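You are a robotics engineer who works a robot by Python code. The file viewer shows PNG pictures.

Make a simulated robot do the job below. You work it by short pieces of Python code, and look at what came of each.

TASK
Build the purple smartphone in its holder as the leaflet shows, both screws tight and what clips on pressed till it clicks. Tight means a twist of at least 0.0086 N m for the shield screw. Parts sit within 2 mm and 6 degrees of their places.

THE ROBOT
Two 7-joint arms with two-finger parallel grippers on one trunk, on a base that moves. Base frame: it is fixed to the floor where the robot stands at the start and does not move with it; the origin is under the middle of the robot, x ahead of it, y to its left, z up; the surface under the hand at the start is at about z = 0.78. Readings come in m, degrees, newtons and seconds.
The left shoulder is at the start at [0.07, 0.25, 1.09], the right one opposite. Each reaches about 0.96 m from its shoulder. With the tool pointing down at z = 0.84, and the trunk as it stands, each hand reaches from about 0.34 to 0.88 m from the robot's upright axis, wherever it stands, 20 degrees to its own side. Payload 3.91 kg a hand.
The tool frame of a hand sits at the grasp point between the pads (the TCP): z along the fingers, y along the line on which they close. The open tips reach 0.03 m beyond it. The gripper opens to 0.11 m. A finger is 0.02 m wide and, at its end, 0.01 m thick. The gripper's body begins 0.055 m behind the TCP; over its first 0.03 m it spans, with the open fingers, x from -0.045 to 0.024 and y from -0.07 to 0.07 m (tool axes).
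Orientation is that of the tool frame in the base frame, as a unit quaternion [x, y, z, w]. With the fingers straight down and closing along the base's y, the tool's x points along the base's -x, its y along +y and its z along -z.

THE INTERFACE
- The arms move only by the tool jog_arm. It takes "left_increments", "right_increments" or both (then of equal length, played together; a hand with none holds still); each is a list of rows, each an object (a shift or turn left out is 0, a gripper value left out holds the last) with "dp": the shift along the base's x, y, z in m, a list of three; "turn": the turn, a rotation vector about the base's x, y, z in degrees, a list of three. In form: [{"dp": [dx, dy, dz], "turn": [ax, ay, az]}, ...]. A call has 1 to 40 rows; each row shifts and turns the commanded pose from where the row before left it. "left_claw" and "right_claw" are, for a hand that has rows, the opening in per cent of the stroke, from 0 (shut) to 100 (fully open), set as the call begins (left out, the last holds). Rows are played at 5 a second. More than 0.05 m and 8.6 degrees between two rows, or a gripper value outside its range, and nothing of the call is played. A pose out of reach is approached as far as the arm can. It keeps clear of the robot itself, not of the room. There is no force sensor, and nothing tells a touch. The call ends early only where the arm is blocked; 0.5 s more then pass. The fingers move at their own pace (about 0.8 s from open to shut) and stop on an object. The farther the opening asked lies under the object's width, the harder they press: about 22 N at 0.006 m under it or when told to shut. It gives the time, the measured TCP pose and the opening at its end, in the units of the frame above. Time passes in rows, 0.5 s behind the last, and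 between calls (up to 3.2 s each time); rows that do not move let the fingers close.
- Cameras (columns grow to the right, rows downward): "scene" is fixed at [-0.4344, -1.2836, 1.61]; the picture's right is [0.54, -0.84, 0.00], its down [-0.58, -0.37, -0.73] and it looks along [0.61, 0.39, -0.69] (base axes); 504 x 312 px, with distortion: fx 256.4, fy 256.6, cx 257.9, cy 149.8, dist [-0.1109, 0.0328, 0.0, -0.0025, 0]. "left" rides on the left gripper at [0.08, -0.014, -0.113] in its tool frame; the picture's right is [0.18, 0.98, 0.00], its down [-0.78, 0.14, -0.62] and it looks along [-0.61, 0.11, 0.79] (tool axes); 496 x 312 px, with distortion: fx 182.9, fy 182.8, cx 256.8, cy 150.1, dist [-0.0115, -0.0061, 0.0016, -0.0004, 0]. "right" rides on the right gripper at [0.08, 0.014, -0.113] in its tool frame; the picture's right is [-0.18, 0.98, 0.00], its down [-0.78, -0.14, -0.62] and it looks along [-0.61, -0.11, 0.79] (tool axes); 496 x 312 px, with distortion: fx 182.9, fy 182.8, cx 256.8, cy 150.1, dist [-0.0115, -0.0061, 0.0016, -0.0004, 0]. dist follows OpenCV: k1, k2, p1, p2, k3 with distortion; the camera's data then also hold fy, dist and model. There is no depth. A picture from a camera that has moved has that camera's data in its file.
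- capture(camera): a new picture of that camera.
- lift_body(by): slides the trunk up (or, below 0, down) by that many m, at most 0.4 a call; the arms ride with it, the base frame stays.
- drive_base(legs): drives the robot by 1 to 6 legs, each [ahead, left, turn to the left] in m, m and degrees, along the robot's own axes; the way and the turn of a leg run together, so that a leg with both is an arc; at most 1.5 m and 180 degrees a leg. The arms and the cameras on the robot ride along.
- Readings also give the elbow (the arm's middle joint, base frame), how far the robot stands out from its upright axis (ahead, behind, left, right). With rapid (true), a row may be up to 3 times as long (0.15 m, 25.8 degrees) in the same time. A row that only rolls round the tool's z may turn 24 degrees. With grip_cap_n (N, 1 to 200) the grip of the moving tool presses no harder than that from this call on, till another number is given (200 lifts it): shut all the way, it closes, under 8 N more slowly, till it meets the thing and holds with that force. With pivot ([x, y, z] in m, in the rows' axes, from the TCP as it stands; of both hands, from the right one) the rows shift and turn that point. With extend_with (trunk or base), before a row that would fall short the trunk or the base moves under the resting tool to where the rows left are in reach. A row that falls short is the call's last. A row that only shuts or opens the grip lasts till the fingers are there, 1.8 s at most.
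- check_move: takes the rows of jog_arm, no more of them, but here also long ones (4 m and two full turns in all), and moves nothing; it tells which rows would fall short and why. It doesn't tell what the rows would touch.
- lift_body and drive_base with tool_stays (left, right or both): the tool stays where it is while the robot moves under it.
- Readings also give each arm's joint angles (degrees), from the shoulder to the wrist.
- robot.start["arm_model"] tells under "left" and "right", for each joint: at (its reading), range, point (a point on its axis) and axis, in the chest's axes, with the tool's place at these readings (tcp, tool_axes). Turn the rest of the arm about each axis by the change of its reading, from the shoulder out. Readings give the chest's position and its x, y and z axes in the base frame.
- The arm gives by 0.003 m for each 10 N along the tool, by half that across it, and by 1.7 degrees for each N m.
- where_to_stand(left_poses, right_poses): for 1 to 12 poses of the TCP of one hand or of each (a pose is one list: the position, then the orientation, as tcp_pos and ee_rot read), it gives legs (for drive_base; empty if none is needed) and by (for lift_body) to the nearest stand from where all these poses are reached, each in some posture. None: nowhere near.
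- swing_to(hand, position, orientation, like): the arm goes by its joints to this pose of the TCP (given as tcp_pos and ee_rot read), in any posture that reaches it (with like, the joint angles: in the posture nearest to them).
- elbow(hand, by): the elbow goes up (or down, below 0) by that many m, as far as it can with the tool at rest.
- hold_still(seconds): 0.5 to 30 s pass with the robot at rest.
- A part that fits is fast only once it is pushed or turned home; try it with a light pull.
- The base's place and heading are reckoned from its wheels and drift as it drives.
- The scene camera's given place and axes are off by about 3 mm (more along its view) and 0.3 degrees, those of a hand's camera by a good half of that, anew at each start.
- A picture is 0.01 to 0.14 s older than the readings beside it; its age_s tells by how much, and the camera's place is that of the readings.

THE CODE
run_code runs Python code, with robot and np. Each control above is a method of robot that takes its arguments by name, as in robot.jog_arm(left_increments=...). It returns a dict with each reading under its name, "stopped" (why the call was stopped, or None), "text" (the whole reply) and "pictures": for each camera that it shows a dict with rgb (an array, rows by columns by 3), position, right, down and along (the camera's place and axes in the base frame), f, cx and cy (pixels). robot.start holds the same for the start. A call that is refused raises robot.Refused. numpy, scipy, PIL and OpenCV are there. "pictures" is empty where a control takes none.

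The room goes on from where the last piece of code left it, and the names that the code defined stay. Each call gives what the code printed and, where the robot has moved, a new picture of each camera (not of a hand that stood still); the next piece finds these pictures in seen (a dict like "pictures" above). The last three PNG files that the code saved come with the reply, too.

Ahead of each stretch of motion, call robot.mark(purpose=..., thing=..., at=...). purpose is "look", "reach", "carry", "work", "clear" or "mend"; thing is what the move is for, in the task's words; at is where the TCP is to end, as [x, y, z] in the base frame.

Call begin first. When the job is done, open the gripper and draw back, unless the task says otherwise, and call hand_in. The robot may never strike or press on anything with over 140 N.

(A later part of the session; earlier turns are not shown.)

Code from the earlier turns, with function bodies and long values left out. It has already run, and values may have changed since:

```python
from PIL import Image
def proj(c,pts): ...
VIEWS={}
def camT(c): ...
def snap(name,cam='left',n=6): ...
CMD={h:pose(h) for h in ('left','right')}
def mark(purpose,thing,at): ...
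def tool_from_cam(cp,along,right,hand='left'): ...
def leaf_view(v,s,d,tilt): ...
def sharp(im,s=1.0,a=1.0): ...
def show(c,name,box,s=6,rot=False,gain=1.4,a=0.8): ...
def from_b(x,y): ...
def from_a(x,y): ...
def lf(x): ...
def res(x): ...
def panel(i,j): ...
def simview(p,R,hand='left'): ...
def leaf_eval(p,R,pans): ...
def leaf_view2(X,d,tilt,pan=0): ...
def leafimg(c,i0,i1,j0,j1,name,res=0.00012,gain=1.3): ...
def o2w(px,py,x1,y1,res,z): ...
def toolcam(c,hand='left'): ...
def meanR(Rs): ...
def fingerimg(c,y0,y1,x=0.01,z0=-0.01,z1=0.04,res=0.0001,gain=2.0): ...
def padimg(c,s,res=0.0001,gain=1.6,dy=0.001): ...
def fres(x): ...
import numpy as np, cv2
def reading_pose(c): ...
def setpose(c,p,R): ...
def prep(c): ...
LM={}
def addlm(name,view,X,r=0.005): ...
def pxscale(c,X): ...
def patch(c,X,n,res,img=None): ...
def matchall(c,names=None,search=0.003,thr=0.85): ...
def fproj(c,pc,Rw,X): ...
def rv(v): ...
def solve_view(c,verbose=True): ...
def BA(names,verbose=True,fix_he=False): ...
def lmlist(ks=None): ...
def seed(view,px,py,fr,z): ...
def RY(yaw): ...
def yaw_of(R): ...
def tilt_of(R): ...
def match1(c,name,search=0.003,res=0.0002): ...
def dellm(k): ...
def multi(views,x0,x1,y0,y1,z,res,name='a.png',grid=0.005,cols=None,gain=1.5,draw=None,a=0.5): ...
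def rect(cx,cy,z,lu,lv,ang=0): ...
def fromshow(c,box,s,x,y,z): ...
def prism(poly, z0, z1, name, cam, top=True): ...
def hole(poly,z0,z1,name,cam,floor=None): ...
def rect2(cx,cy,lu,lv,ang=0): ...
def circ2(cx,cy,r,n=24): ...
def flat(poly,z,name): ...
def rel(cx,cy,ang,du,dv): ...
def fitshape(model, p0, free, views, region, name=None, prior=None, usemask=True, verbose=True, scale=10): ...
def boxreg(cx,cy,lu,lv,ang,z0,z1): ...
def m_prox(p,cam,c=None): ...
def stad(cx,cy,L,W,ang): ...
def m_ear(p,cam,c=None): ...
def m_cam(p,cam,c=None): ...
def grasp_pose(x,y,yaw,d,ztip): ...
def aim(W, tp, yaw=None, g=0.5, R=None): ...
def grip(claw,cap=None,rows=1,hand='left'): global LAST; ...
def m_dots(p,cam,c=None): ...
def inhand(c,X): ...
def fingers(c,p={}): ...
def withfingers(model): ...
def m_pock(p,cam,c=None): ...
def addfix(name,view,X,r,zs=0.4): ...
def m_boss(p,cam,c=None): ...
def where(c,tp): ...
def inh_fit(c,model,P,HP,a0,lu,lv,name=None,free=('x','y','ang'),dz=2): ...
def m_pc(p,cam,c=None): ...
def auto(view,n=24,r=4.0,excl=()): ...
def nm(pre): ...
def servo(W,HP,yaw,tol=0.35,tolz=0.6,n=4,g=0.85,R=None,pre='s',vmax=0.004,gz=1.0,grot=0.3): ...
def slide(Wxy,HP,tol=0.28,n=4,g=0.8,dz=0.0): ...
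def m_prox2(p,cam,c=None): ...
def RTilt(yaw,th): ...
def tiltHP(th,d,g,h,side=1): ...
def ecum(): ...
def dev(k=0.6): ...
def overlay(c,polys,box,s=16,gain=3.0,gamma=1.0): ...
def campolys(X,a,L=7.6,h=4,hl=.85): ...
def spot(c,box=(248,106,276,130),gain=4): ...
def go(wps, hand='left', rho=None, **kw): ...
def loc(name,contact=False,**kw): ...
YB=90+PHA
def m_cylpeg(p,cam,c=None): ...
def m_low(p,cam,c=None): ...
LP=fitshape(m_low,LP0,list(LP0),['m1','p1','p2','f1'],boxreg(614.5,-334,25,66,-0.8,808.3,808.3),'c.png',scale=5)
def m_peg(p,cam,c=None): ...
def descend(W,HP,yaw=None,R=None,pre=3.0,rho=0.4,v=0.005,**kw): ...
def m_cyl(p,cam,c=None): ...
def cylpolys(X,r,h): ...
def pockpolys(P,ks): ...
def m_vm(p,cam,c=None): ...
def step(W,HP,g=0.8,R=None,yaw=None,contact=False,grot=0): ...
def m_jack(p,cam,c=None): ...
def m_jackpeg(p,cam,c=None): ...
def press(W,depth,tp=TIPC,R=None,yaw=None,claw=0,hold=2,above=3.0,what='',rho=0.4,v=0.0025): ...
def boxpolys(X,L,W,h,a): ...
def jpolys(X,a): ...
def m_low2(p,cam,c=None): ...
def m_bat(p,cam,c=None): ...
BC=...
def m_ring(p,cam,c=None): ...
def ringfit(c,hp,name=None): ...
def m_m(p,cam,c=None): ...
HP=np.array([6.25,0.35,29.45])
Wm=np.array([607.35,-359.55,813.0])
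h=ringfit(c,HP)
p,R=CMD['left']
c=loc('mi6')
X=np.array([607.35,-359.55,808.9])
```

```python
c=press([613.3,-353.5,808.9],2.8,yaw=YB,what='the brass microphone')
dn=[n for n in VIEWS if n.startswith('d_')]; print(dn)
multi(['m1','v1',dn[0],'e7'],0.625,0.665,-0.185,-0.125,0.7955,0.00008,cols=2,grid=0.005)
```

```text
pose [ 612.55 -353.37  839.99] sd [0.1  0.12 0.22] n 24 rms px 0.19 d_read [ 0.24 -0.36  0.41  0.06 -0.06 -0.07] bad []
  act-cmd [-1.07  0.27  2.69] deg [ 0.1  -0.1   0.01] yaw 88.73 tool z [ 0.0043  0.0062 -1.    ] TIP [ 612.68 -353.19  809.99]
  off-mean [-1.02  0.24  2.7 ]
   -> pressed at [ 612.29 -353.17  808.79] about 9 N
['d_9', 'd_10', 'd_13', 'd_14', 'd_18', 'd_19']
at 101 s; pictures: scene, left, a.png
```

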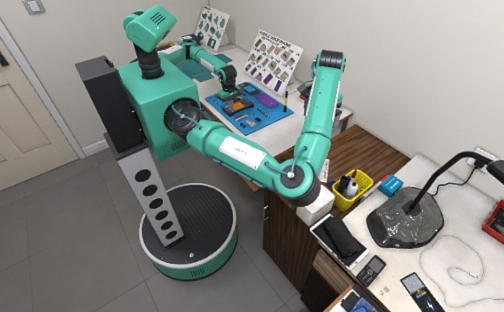

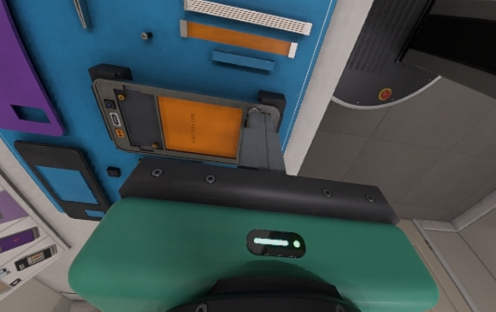

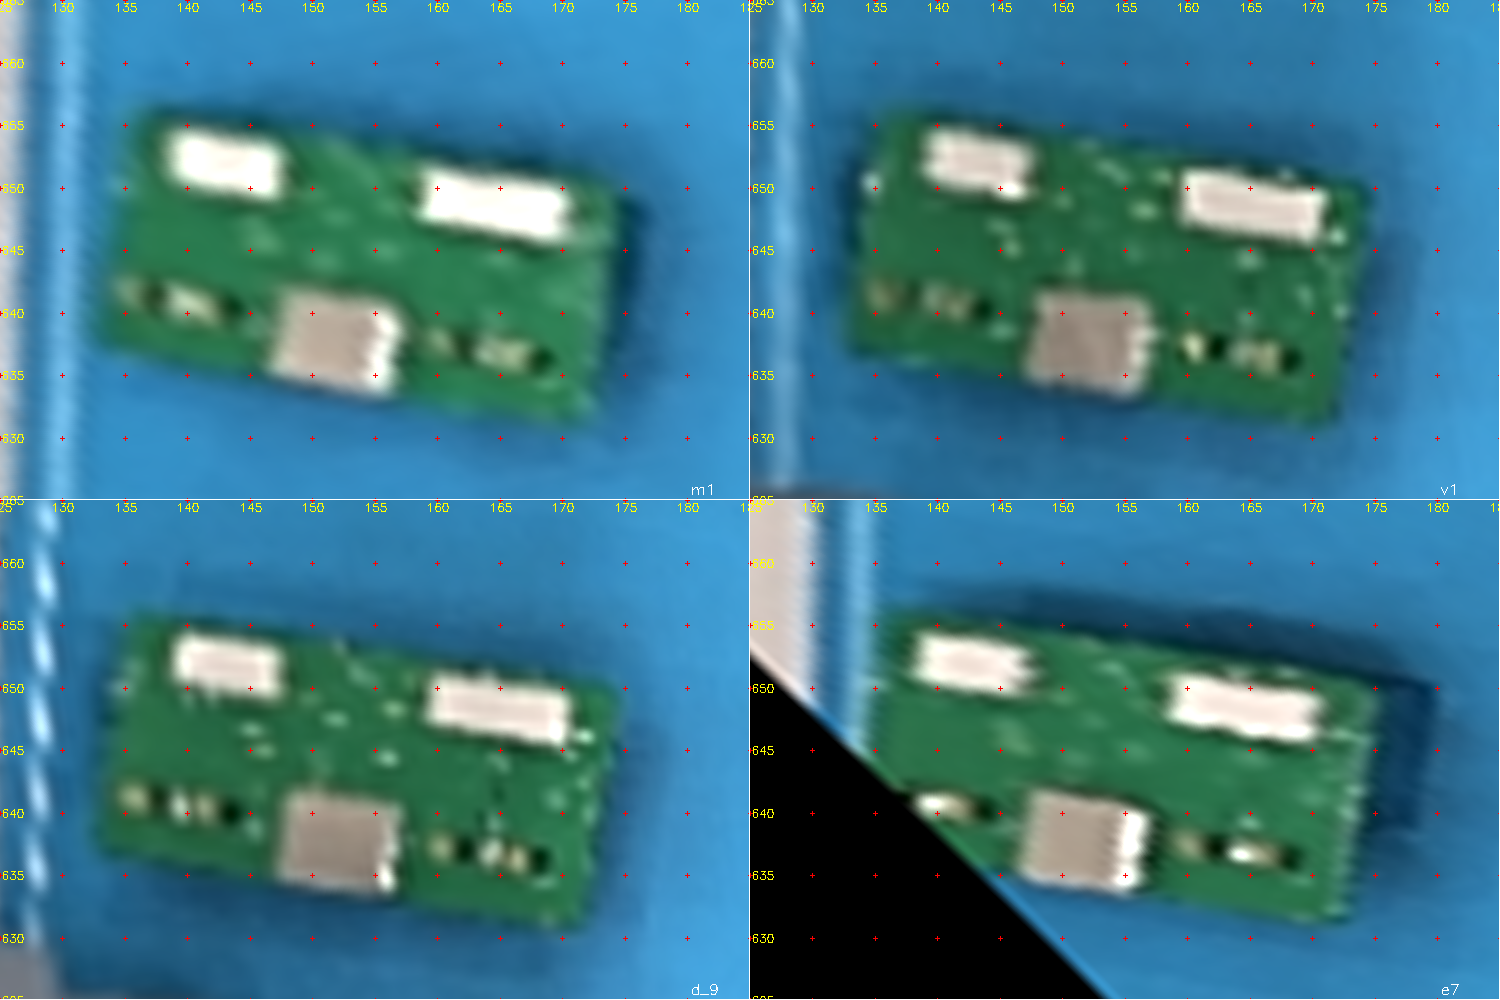

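```python
def m_sub(p,cam,c=None):
    a=p['ang']; o=[]
    if p.get('ped',1): o+=prism(rect2(p['x'],p['y'],p['W']*p['k'],p['L']*p['k2'],a),787.1,p['z']-p['h'],'p',cam,top=False)
    o+=prism(rect2(p['x'],p['y'],p['W'],p['L'],a),p['z']-p['h'],p['z'],'b',cam)
    o+=prism(rect2(*rel(p['x'],p['y'],a,p['cu'],p['c1v']),p['cw'],p['c1l'],a),p['z'],p['z']+p['ch'],'c',cam)
    o+=prism(rect2(*rel(p['x'],p['y'],a,p['cu'],p['c2v']),p['cw'],p['c2l'],a),p['z'],p['z']+p['ch'],'c',cam)
    o+=prism(rect2(*rel(p['x'],p['y'],a,p['uu'],0),p['uw'],p['ul'],a),p['z'],p['z']+p['uh'],'u',cam)
    return o
SB=dict(x=643.5,y=-153.5,z=795.3,h=1.3,W=19.3,L=39.6,ang=-8.5,k=.6,k2=.8,cu=6.7,c1v=11.5,c2v=-10.5,cw=4.2,c1l=8,c2l=11,ch=0.8,uu=-5.8,uw=7.5,ul=8.5,uh=1.5)
SB=fitshape(m_sub,SB,['x','y','z','W','L','ang','cu','c1v','c2v','cw','c1l','c2l','ch','uu','uw','ul','uh'],['m1','v1','d_9','e7','f4','q1'],boxreg(643.5,-153.5,23,44,-8.5,794,797),'a.png',usemask=False,scale=5)
yw=90+SB['ang']; HP=np.array([0,0.35,29.7]); W=np.array([SB['x'],SB['y'],SB['z']])
p,R=aim(W+[0,0,16],HP,yw)
mark('reach','the green board',p)
p0=CMD['left'][0]
go([(p0+[0,0,0.006],None,0.006),(p0+[0.003,0.02,0.02],None,0.02),(p+[0,-0.02,0.012],R),(p,R,0.015)],rho=0.2,claw=23)
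LM['mic']['on']=False
c=loc('sb1',ba=1)
q=fitshape(m_sub,SB,['x','y','ang'],['sb1'],boxreg(643.5,-153.5,23,44,-8.5,794,797),'b.png',scale=8)
```

```text
x=643.75(0.03) y=-153.15(0.04) z=795.27(0.05) W=19.93(0.05) L=39.14(0.05) ang=-8.89(0.05) cu=6.47(0.04) c1v=10.64(0.06) c2v=-11.32(0.05) cw=3.80(0.03) c1l=7.86(0.07) c2l=11.02(0.05) ch=1.29(0.06) uu=-6.13(0.05) uw=6.92(0.06) ul=8.08(0.06) uh=1.41(0.07) rms 5.2
t=103.9 p [ 0.6427 -0.1534  0.8387] err mm [-1.4 -0.2 -2.3] deg [-0.52  0.28  0.39] gap 0.0247 q [81.6, 66.7, -90.3, 124.1, -96.8, 85.0, -41.1]
pose [ 643.15 -153.25  840.01] sd [0.11 0.12 0.27] n 7 rms px 0.11 d_read [ 0.43  0.34  0.36  0.01  0.01 -0.03] bad []
  act-cmd [-0.95 -0.04 -0.96] deg [-0.5   0.36  0.35] yaw 81.46 tool z [-0.0063 -0.0088 -0.9999] TIP [ 642.96 -153.51  810.01]
  off-mean [-1.15  0.   -0.96]
x=643.65(0.03) y=-153.28(0.06) ang=-8.73(0.15) rms 5.2
at 104 s; pictures: scene, left, a.png, b.png
```

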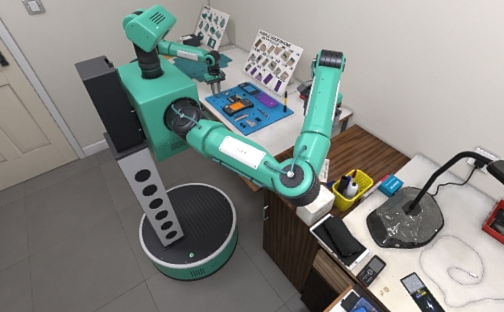

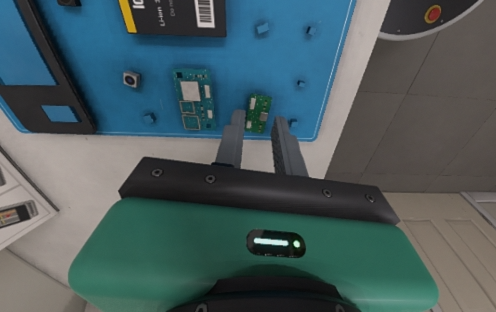

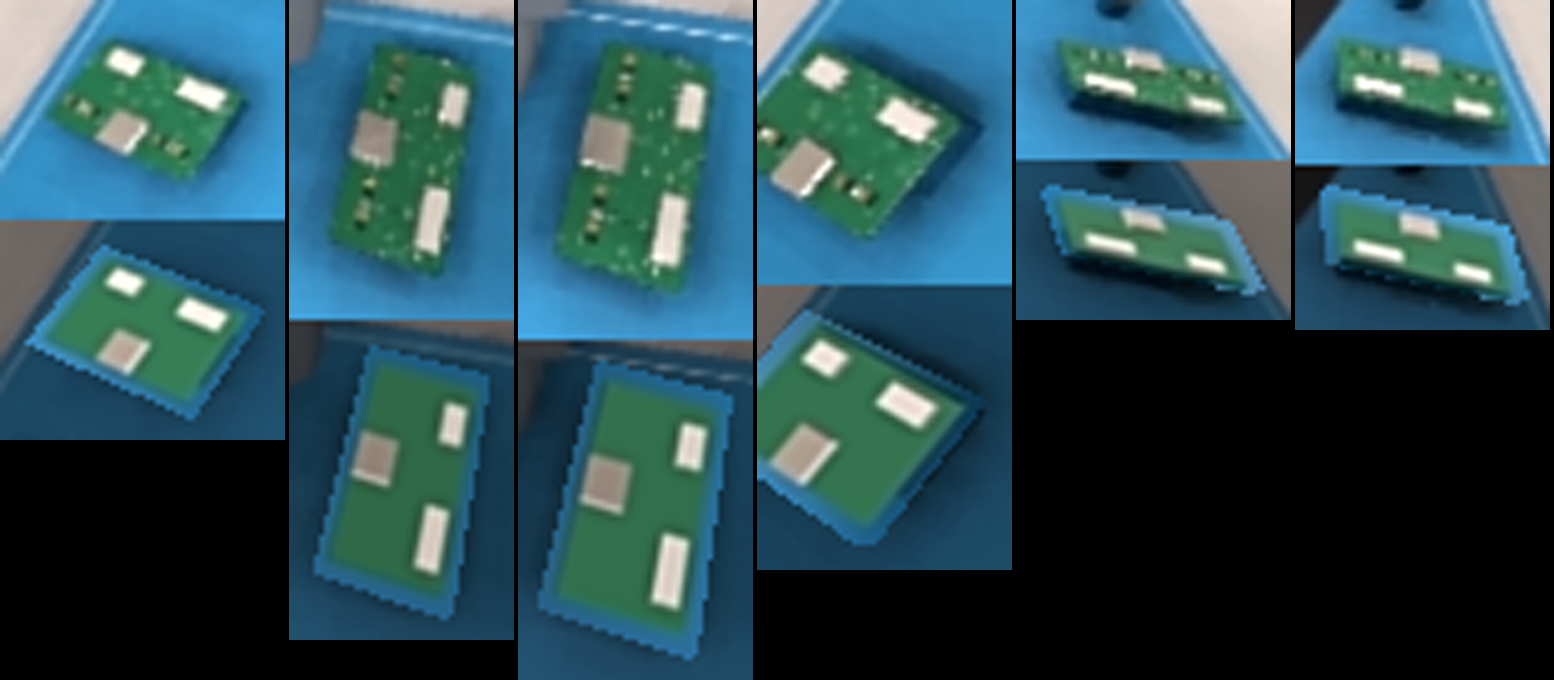

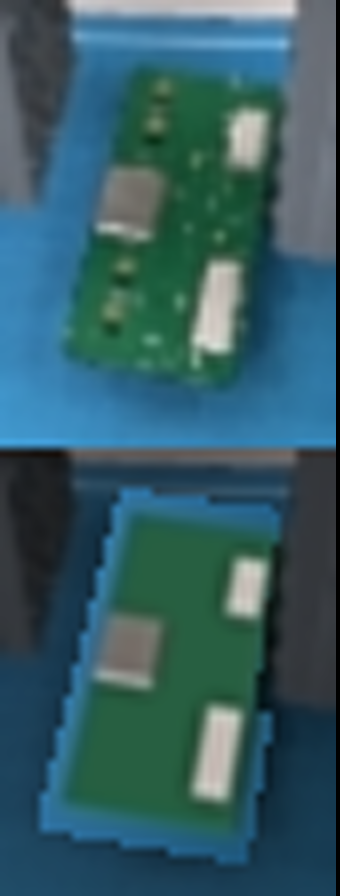

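```python
auto('sb1',excl=('sub',)); addfix('peg1b','sb1',[605.28,-183.23,793.9],4); 
for k in ['sc1','sc2','usb']: LM[k]['on']=False
HP=np.array([0,0.35,29.6]); W=np.array([q['x'],q['y'],SB['z']]); yw=90-8.8
c=descend(W,HP,yw)
q=fitshape(m_sub,SB,['x','y','ang'],[c],boxreg(643.5,-153.5,23,44,-8.5,794,797),'b.png',scale=8)
print(inhand(c,[q['x'],q['y'],q['z']]))
```

```text
auto {'batt': 5, 'main': 5, 'camS': 2, 'mid': 5}
pose [ 643.17 -152.68  824.87] sd [0.07 0.08 0.17] n 21 rms px 0.14 d_read [ 0.72 -0.24  0.23 -0.01  0.    0.01] bad []
  act-cmd [-0.92  0.52 -0.  ] deg [ 0.28 -0.04 -0.37] yaw 80.96 tool z [-0.0025  0.0006 -1.    ] TIP [ 643.09 -152.66  794.87]
  off-mean [-1.34  0.51 -0.32]
   -> point [ 642.75 -152.61  795.27] err [-0.9   0.67 -0.  ] in tool [-0.52  0.99  0.01] gap 0.0247
x=643.51(0.04) y=-153.35(0.05) ang=-8.74(0.16) rms 6.2
[ 0.61193257 -0.52176552 29.59419132]
at 105 s; pictures: scene, left, b.png
```

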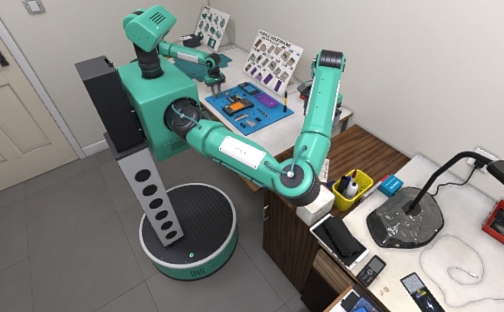

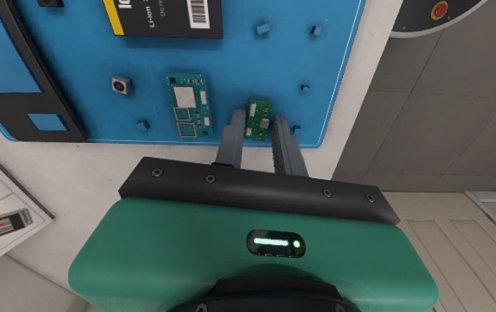

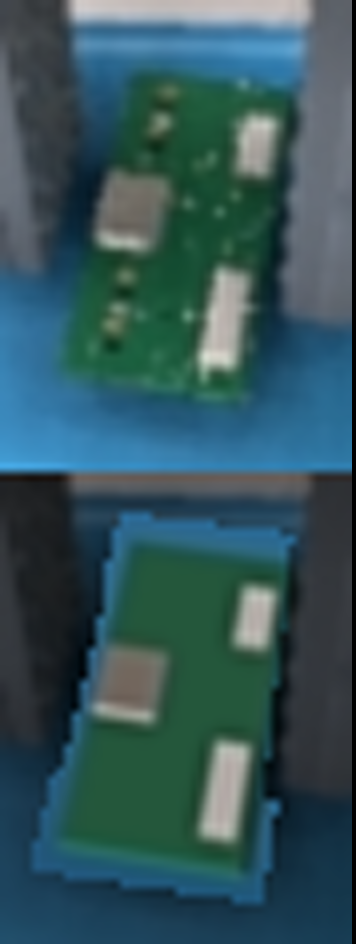

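```python
W=np.array([q['x'],q['y'],q['z']]); pre=inhand(c,W)
grip(0,6)
c=loc('sb3'); post=inhand(c,W); print(pre,post)
def heldfit(c,model,P,HP,a0,lu,lv,name=None,free=('x','y','ang'),dz=1,scale=8,usemask=True):
    X=where(c,HP); a=yaw_of(c['R'])+a0
    q=fitshape(model,P|dict(x=X[0],y=X[1],z=X[2],ang=a,ped=0),list(free),[c],boxreg(X[0],X[1],lu,lv,a,X[2]-dz,X[2]+dz),name,usemask=usemask,scale=scale)
    h=inhand(c,[q['x'],q['y'],q['z']]); print('  in hand',h.round(2),'dang %.2f'%(q['ang']-a)); return h,q['ang']-a
HP=np.array([post[0],0.35,(pre[2]+post[2])/2])
HP,da=heldfit(c,m_sub,SB,HP,-90,17,36,'b.png')
p,R=aim([LP['xs'],LP['ys'],826],HP,YB+0.3)
mark('carry','the green board',p)
p0=CMD['left'][0]
go([(p0+[0,0,0.01],None,0.005),(p0+[-0.003,-0.02,0.034],None,0.02),(p+[0,0.02,0.004],R),(p,R,0.012)],rho=0.2)
c=loc('sb4',ba=1,search=0.004)
h,da=heldfit(c,m_sub,SB,HP,-90,17,36,'c.png')
print(where(c,h))
show(c,'a.png',(180,50,340,160),9,True,gain=1.6)
```

```text
t=105.7 gap 0.0198 None
pose [ 642.73 -152.76  825.2 ] sd [0.07 0.08 0.17] n 21 rms px 0.16 d_read [-0.27  0.39  0.26 -0.02 -0.05  0.07] bad []
  act-cmd [-0.44 -0.08  0.33] deg [-0.15 -0.21 -0.05] yaw 80.91 tool z [ 0.0012 -0.002  -1.    ] TIP [ 642.76 -152.82  795.2 ]
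  off-mean [-1.78  0.18  0.01]
[ 0.61193257 -0.52176552 29.59419132] [ 0.40571951 -0.82674185 29.92798751]
x=642.58(0.04) y=-152.84(0.06) ang=-9.33(0.19) rms 5.5
  in hand [ 0.05  0.17 29.76] dang -0.24
t=108.5 p [ 0.6132 -0.3341  0.8536] err mm [-1.8 -0.8 -2.2] deg [ 0.07  0.09 -0.14] gap 0.0198 q [84.1, 40.6, -90.9, 127.2, -96.6, 88.8, -4.6]
pose [ 613.93 -334.11  855.57] sd [0.12 0.12 0.24] n 13 rms px 0.19 d_read [ 0.34 -0.32  0.8   0.01 -0.04  0.01] bad []
  act-cmd [-1.04 -0.76 -0.19] deg [ 0.03  0.01 -0.12] yaw 88.92 tool z [-0.0002  0.0005 -1.    ] TIP [ 613.93 -334.09  825.57]
  off-mean [-1.34 -0.72 -0.21]
x=613.73(0.04) y=-334.09(0.06) ang=-0.82(0.20) rms 5.4
  in hand [-0.    0.2  29.76] dang 0.26
[ 613.72554253 -334.08830536  825.80720246]
at 109 s; pictures: scene, left, b.png, c.png, a.png
```

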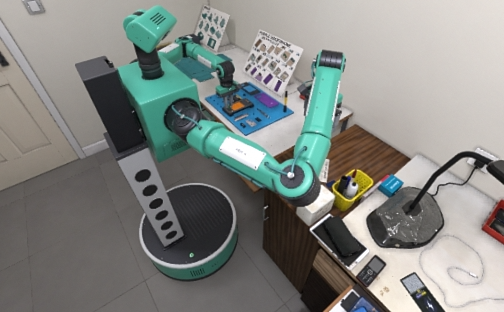

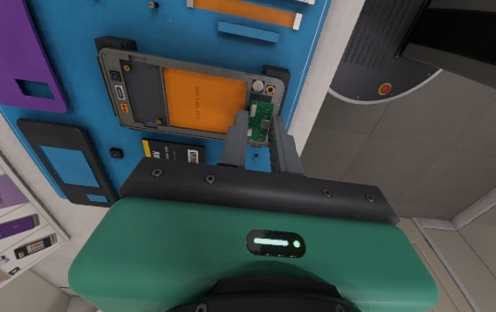

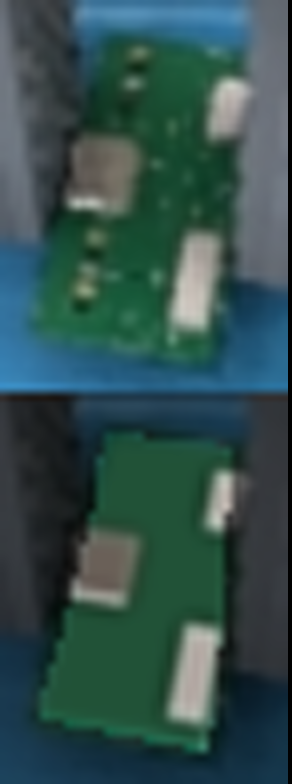

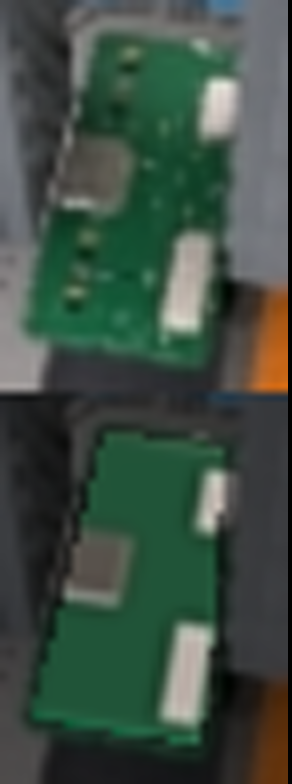

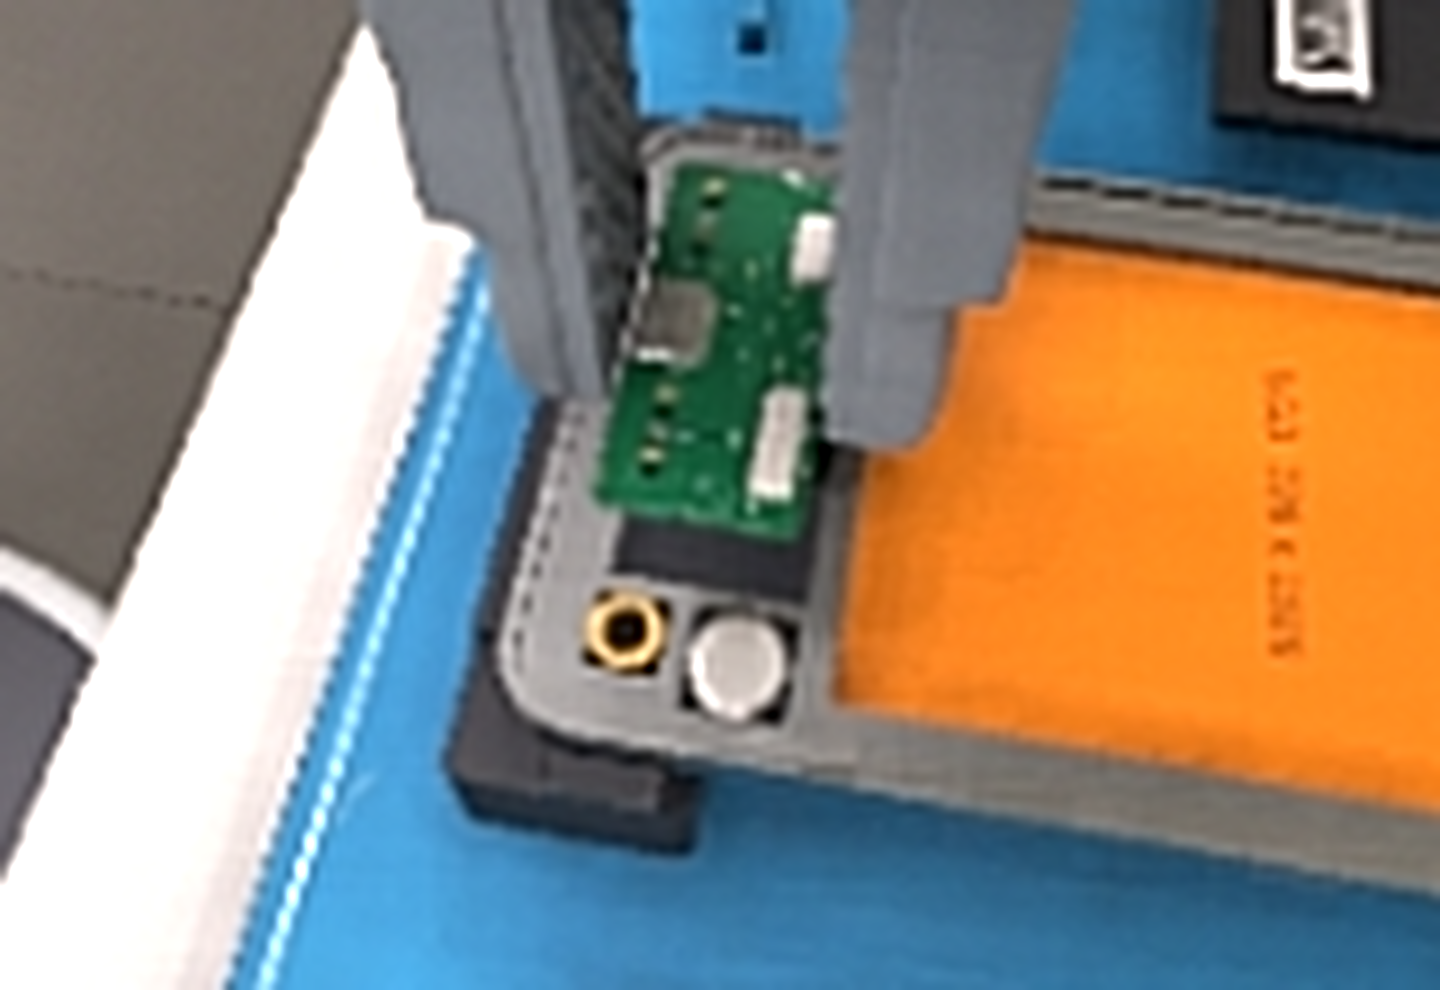

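```python
def m_low3(p,cam,c=None):
    o=hole(rect2(LP['xs']+p['dx'],LP['ys']+p['dy'],LP['Ws'],LP['Ls'],LP['ang']),805.5,808.1,'s',cam)
    for k,r in (('v',4.6),('m',3.3)):
        o+=flat(rect2(LP['x'+k]+p['dx'],LP['y'+k]+p['dy'],LP['W'+k],LP['L'+k],LP['ang']),808.1,k+'p')+flat(circ2(p['x'+k],p['y'+k],r),808.7,k+'c')
    return o+flat(circ2(p['xm'],p['ym'],2.39),808.9,'mi')
q=fitshape(m_low3,dict(dx=0,dy=0,xv=618.9,yv=-360.8,xm=607.3,ym=-359.5),['dx','dy','xv','yv','xm','ym'],['sb4'],boxreg(614.5,-357.3,25,20.5,-0.9,808.1,808.1),'b.png',usemask=False)
fitshape(m_bat,BC,['x','y','ang'],['sb4'],boxreg(665,-334,76.5,64,-1.1,808,808))
def holdmask(c,polys,grow=2):
    for P in polys: 
        m=np.zeros_like(c['mask']); cv2.fillConvexPoly(m,cv2.convexHull(np.round(proj(c,np.array(P)*1e-3)).astype(np.int32)),1); c['mask']|=cv2.dilate(m,np.ones((2*grow+1,)*2,np.uint8))
HELD=[None]
_prep=prep
def prep(c):
    _prep(c)
    if HELD[0] is not None and c['cam']=='left':
        holdmask(c,[np.array(HELD[0])@c['R'].T+c['p']*1e3])
    return c
def heldbox(hp,lx,ly,up=2,dn=2): return [[hp[0]+a*lx/2,hp[1]+b*ly/2,hp[2]+d] for a in(-1,1) for b in(-1,1) for d in(-up,dn)]
HP=np.array([0.03,0.22,29.76]); HELD[0]=heldbox(HP,40,20); holdmask(c,[np.array(HELD[0])@c['R'].T+c['p']*1e3])
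auto('sb4',excl=('flexW','cover','mid','batt')); addfix('micsb','sb4',[q['xm'],q['ym'],808.8],4.5); addfix('vibsb','sb4',[q['xv'],q['yv'],808.5],6)
LM['micpj']['on']=False
Ws=np.array([LP['xs']+q['dx'],LP['ys']+q['dy'],812.6])
mark('carry','the green board',aim(Ws-[0,0,2],HP,YB)[0])
c=descend(Ws,HP,90-0.9)
```

```text
dx=0.01(0.06) dy=0.04(0.04) xv=618.51(0.05) yv=-361.14(0.04) xm=607.10(0.03) ym=-359.42(0.03) rms 5.0
x=664.84(0.03) y=-334.27(0.02) ang=-1.12(0.06) rms 5.2
auto {'phone': 10}
pose [ 617.22 -333.5   842.42] sd [0.08 0.09 0.18] n 25 rms px 0.16 d_read [ 0.3  -0.6   0.48 -0.   -0.01  0.  ] bad [('ped1', [0.8, 0.0])]
  act-cmd [ 2.19 -0.16  0.06] deg [ 0.03  0.09 -0.06] yaw 88.94 tool z [-0.0016  0.0007 -1.    ] TIP [ 617.17 -333.48  812.42]
  off-mean [ 1.71 -0.35  0.03]
   -> point [ 616.95 -333.5   812.66] err [ 2.15 -0.14  0.06] in tool [ 0.1  -2.15 -0.06] gap 0.0198
at 110 s; pictures: scene, left, b.png
```

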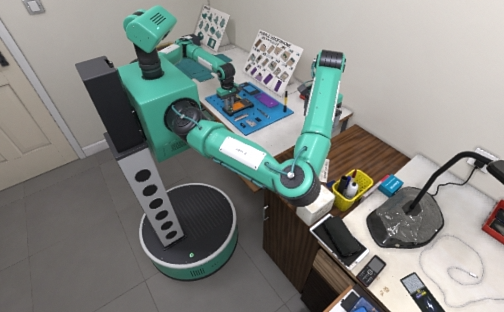

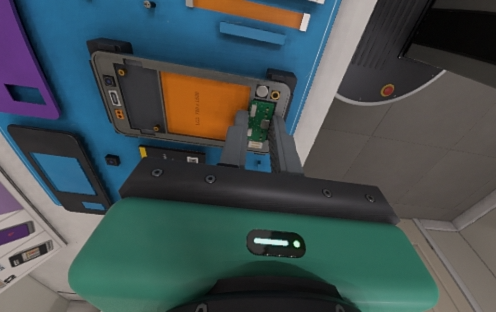

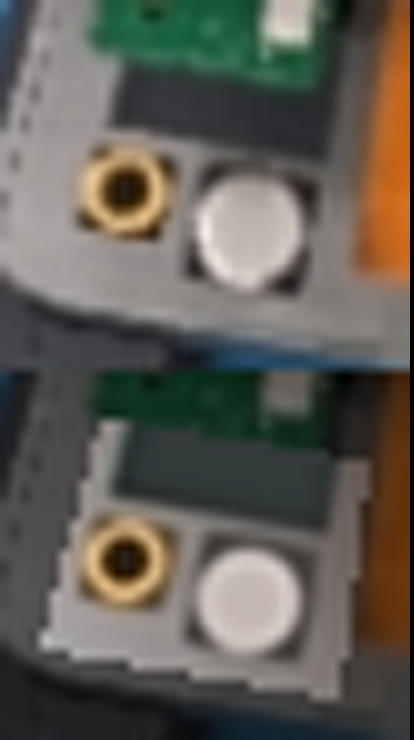

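```python
c=step(np.r_[Ws[:2],811.3],HP,g=0.8)
```

```text
pose [ 614.89 -333.12  841.78] sd [0.08 0.09 0.18] n 26 rms px 0.15 d_read [ 0.18  0.09  0.29 -0.01 -0.01 -0.01] bad []
  act-cmd [-0.62  0.26  0.72] deg [-0.07 -0.08 -0.03] yaw 88.91 tool z [-0.0002 -0.0004 -1.    ] TIP [ 614.88 -333.13  811.78]
  off-mean [ 1.09 -0.09  0.77]
   -> point [ 614.66 -333.16  812.02] err [-0.15  0.2   0.72] gap 0.0198
at 110 s; pictures: scene
```

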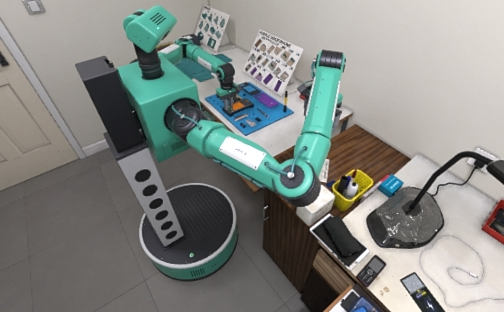

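```python
c=step(np.r_[Ws[0]+0.3,Ws[1],810.4],HP,g=0.8,contact=True)
def subpolys(X,a): return [(np.c_[rect2(X[0],X[1],19.6,39.6,a),np.full(4,X[2])],(255,0,0))]
Image.fromarray(np.hstack([overlay(c,[],(230,80,290,150),11,1.6),overlay(c,subpolys(where(c,HP),yaw_of(c['R'])-90)+pockpolys(LP,'s'),(230,80,290,150),11,1.6)])).save('a.png')
```

```text
pose [ 614.99 -333.27  841.19] sd [0.08 0.1  0.19] n 27 rms px 0.18 d_read [ 0.49  0.13  0.88 -0.02  0.01 -0.04] bad []
  act-cmd [-0.25  0.01  1.03] deg [0.01 0.07 0.01] yaw 88.92 tool z [-0.0014 -0.0002 -1.    ] TIP [ 614.95 -333.28  811.19]
  off-mean [ 0.78 -0.02  1.8 ]
   -> point [ 614.73 -333.3   811.43] err [-0.37  0.06  1.03] gap 0.0198
at 111 s; pictures: scene, a.png
```

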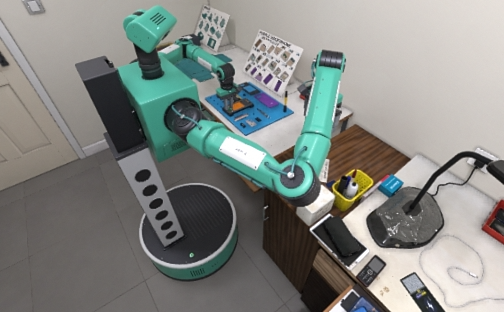

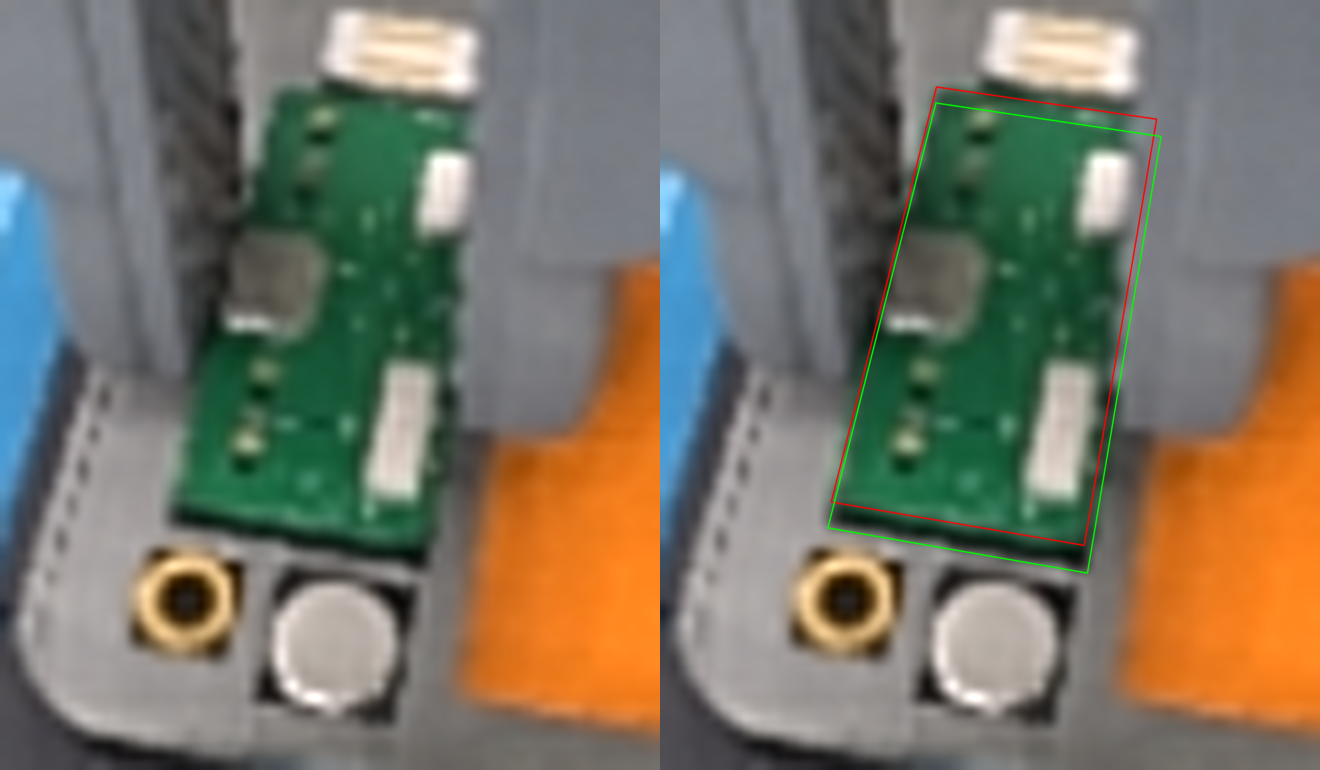

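```python
p,R=CMD['left']
mark('clear','the green board',p+[0,0,0.009])
grip(21.5); HELD[0]=None
go([(p+[0,0,0.004],None,0.004),(p+[0,0,0.008],None)],rho=1,quiet=True)
c=loc('sb6')
q=fitshape(m_sub,SB|dict(x=Ws[0],y=Ws[1],z=806.75,ang=-1,ped=0),['x','y','ang'],['sb6'],boxreg(Ws[0],Ws[1],18,37,-1,806.7,807),'b.png',scale=8)
Image.fromarray(np.hstack([overlay(c,[],(230,75,290,145),11,1.6),overlay(c,subpolys(np.r_[Ws[:2],806.75],-1)+pockpolys(LP,'s'),(230,75,290,145),11,1.6)])).save('a.png')
```

```text
t=111.2 gap 0.0234 None
pose [ 614.3  -332.08  850.2 ] sd [0.09 0.1  0.19] n 27 rms px 0.14 d_read [ 0.51 -0.18 -0.1   0.01 -0.04  0.03] bad []
  act-cmd [-0.69  1.2   1.01] deg [ 0.15 -0.09  0.03] yaw 88.95 tool z [ 0.0001  0.0025 -1.    ] TIP [ 614.31 -332.    820.2 ]
  off-mean [0.09 1.17 1.01]
x=614.88(0.04) y=-333.48(0.06) ang=-0.71(0.19) rms 5.8
at 112 s; pictures: scene, left, b.png, a.png
```

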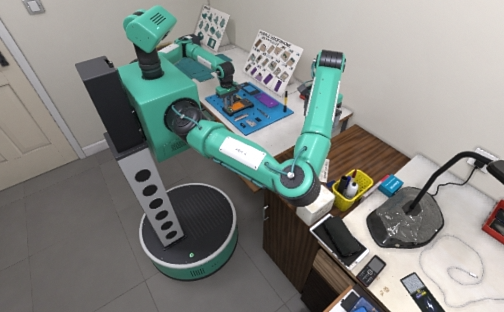

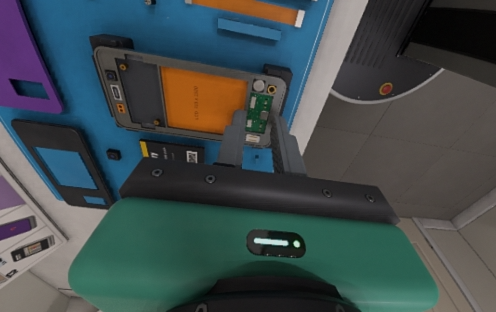

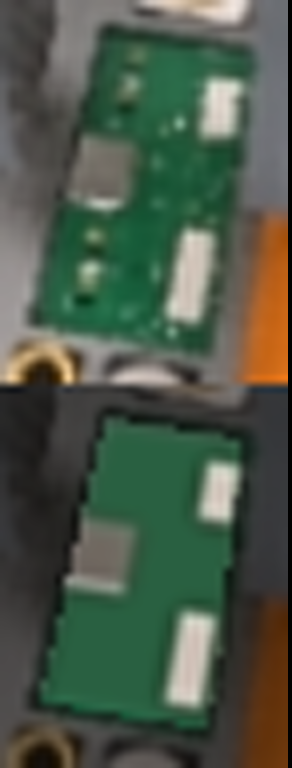

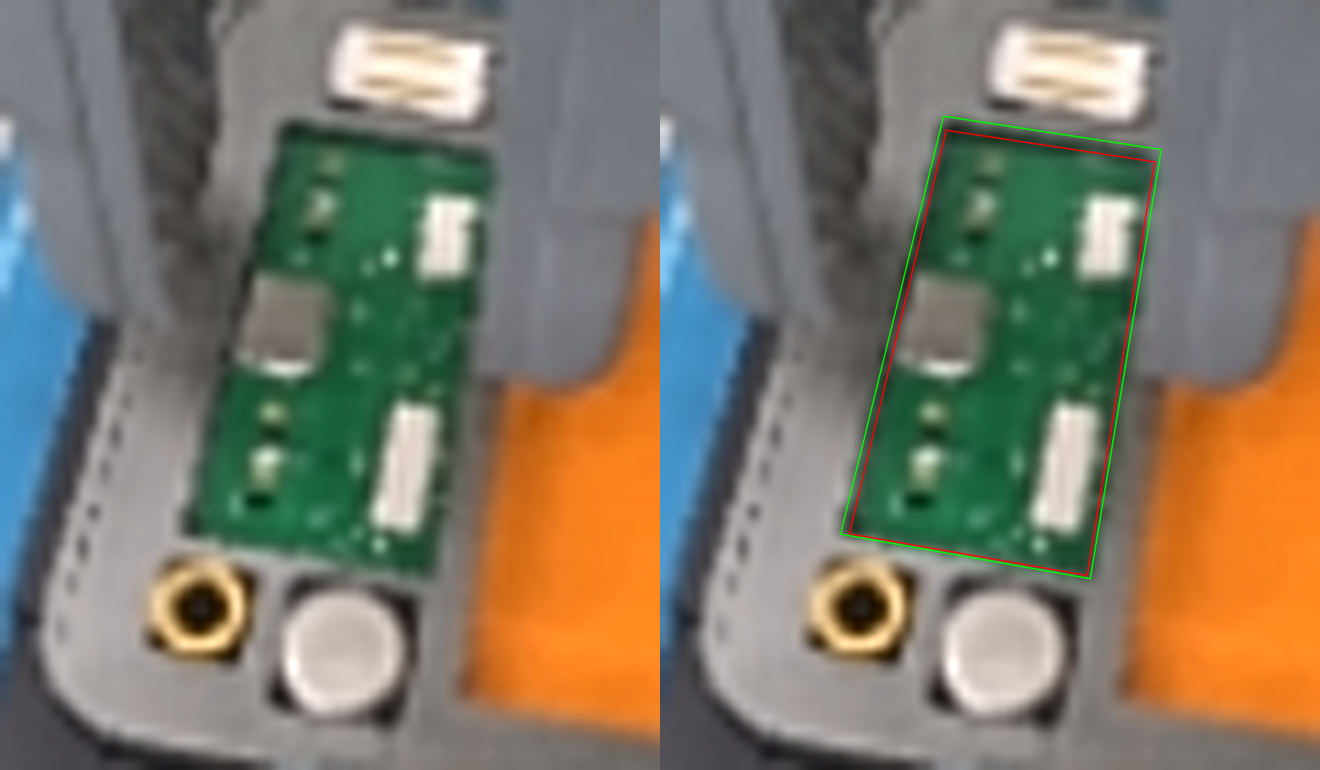

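```python
SBp=dict(q)
c=press([612.3,-333.4,808.0],2.8,tp=[0,17.3,31.2],yaw=YB,claw=None,what='the green board')
dn=[n for n in VIEWS if n.startswith('d_')]; print(dn)
multi(['v1','sb1','e7','q1'],0.678,0.722,-0.203,-0.13,0.7953,0.000095,cols=2,grid=0.005)
```

```text
pose [ 629.68 -334.05  838.74] sd [0.08 0.08 0.15] n 25 rms px 0.12 d_read [ 0.38 -0.36 -0.15  0.02  0.01 -0.02] bad []
  act-cmd [ 0.08 -0.26  2.34] deg [0.02 0.17 0.05] yaw 88.94 tool z [-0.0028  0.0021 -1.    ] TIP [ 629.59 -333.99  808.74]
  off-mean [0.13 0.11 2.74]
   -> pressed at [ 612.29 -333.66  807.59] about 9 N
['d_9', 'd_10', 'd_13', 'd_14', 'd_18', 'd_19', 'd_22', 'd_23']
at 113 s; pictures: scene, left, a.png
```

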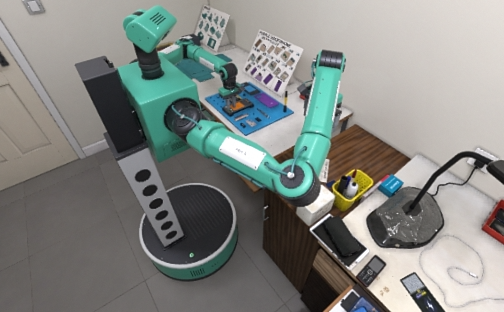

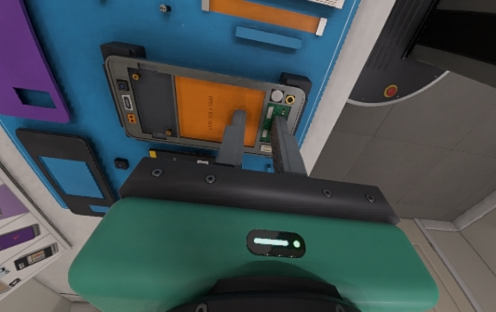

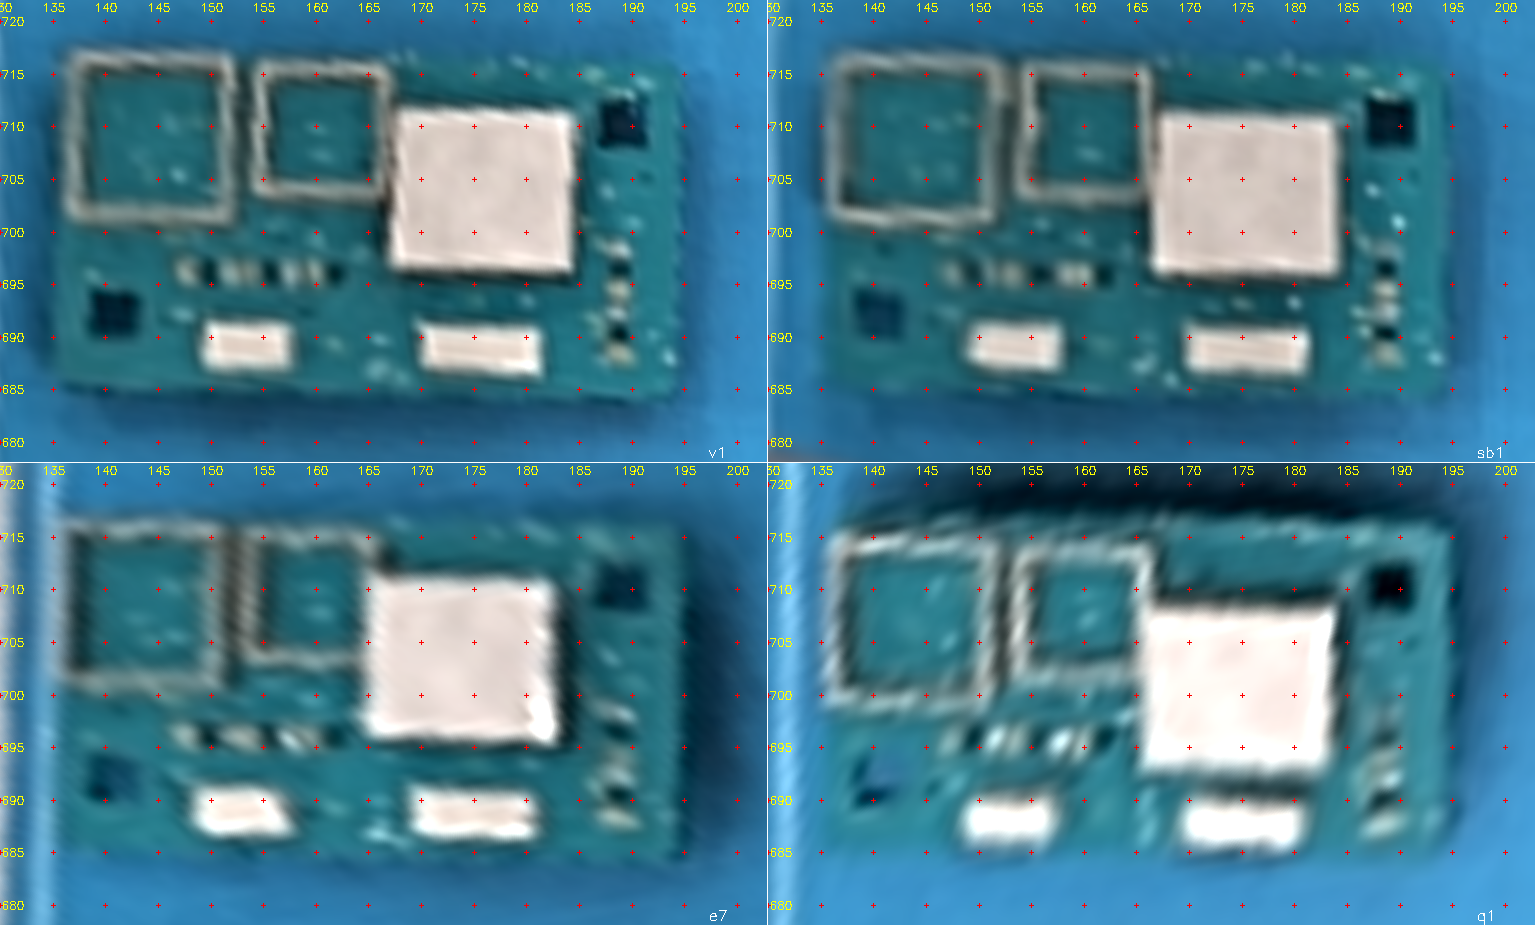

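```python
def m_main(p,cam,c=None):
    a=p['ang']; o=[]; z=p['z']; Q=lambda u,v,w,l:rect2(*rel(p['x'],p['y'],a,u,v),w,l,a)
    if p.get('ped',1): o+=prism(rect2(p['x'],p['y'],p['W']*.6,p['L']*.8,a),787.1,z-p['h'],'p',cam,top=False)
    o+=prism(Q(0,0,p['W'],p['L']),z-p['h'],z,'b',cam)
    o+=flat(Q(p['h1u'],p['h1v'],p['hw'],p['hw']),z,'h1')+flat(Q(p['h2u'],p['h2v'],p['hw'],p['hw']),z,'h2')
    items=[]
    for k in '12':
        o+=prism(Q(p['cu'],p['c%sv'%k],3.8,p['c%sl'%k]),z,z+p['ch'],'c',cam)
        u,v,w=p['f%su'%k],p['f%sv'%k],p['f%sw'%k]
        items.append((Q(u,v,w,w).mean(0),prism(Q(u,v,w,w),z,z+p['fh'],'f',cam)+hole(Q(u,v,w-2*p['ft'],w-2*p['ft']),z,z+p['fh'],'fi',cam,floor='bt')))
    items.append((Q(p['ku'],p['kv'],1,1).mean(0),prism(Q(p['ku'],p['kv'],p['kw'],p['kl']),z,z+p['kh'],'k',cam)))
    for _,f in sorted(items,key=lambda t:-np.linalg.norm(t[0]-cam[:2])): o+=f
    return o
MB=dict(x=700.5,y=-165,z=795.3,h=1.3,W=31.7,L=58.5,ang=-0.8,h1u=-8.7,h1v=24.1,h2u=10,h2v=-23.9,hw=4.8,cu=-11.6,c1v=11.3,c2v=-11,c1l=7.9,c2l=11,ch=1.3,f1u=7.6,f1v=20.4,f1w=15.5,f2u=8.6,f2v=4.6,f2w=12.6,fh=1.5,ft=1.2,ku=2.6,kv=-11.7,kw=15,kl=16.6,kh=3.1)
MB=fitshape(m_main,MB,[k for k in MB if k!='h'],['m1','v1','sb1','e7','q1'],boxreg(700.5,-165,35,62,-0.8,794,797),'a.png',usemask=False,scale=4)
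yw=90+MB['ang']; HP=np.array([0,0.3,29.6]); W=np.array([MB['x'],MB['y'],MB['z']])
p,R=aim(W+[0,0,17],HP,yw)
mark('reach','the main board',p)
p0=CMD['left'][0]
go([(p0+[0,0,0.007],None,0.007),(p0+[0.008,0.02,0.02],None,0.02),(p+[-0.008,-0.02,0.012],R),(p,R,0.015)],rho=0.2,claw=34)
c=loc('mb1',ba=1)
q=fitshape(m_main,MB,['x','y','ang'],['mb1'],boxreg(700.5,-165,35,62,-0.8,794,797),'b.png',scale=7)
```

```text
x=700.77(0.03) y=-164.33(0.05) z=795.00(0.05) W=32.77(0.06) L=57.38(0.08) ang=-1.07(0.04) h1u=-8.93(0.09) h1v=23.64(0.11) h2u=9.98(0.06) h2v=-24.38(0.07) hw=4.43(0.06) cu=-12.06(0.03) c1v=10.31(0.06) c2v=-11.75(0.06) c1l=7.62(0.09) c2l=10.77(0.08) ch=1.59(0.06) f1u=7.01(0.04) f1v=19.46(0.06) f1w=15.37(0.06) f2u=8.01(0.04) f2v=3.38(0.06) f2w=12.33(0.06) fh=1.92(0.06) ft=0.92(0.05) ku=2.01(0.03) kv=-12.24(0.05) kw=14.69(0.03) kl=16.87(0.03) kh=3.33(0.06) rms 5.0
t=115.8 p [ 0.6999 -0.1634  0.8416] err mm [-1.2  1.   0. ] deg [-0.09  0.08 -0.03] gap 0.0376 q [82.9, 60.0, -90.3, 114.7, -95.9, 85.6, -36.4]
pose [ 699.81 -163.78  842.4 ] sd [0.12 0.11 0.29] n 7 rms px 0.15 d_read [ 0.02  0.09  0.63 -0.   -0.01  0.02] bad []
  act-cmd [-1.29  0.58  0.81] deg [-0.05  0.08  0.02] yaw 88.95 tool z [-0.0028  0.0001 -1.    ] TIP [ 699.73 -163.78  812.4 ]
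  off-mean [-1.27  0.6   0.81]
x=700.81(0.03) y=-164.52(0.03) ang=-1.08(0.10) rms 6.4
at 116 s; pictures: scene, left, a.png, b.png
```

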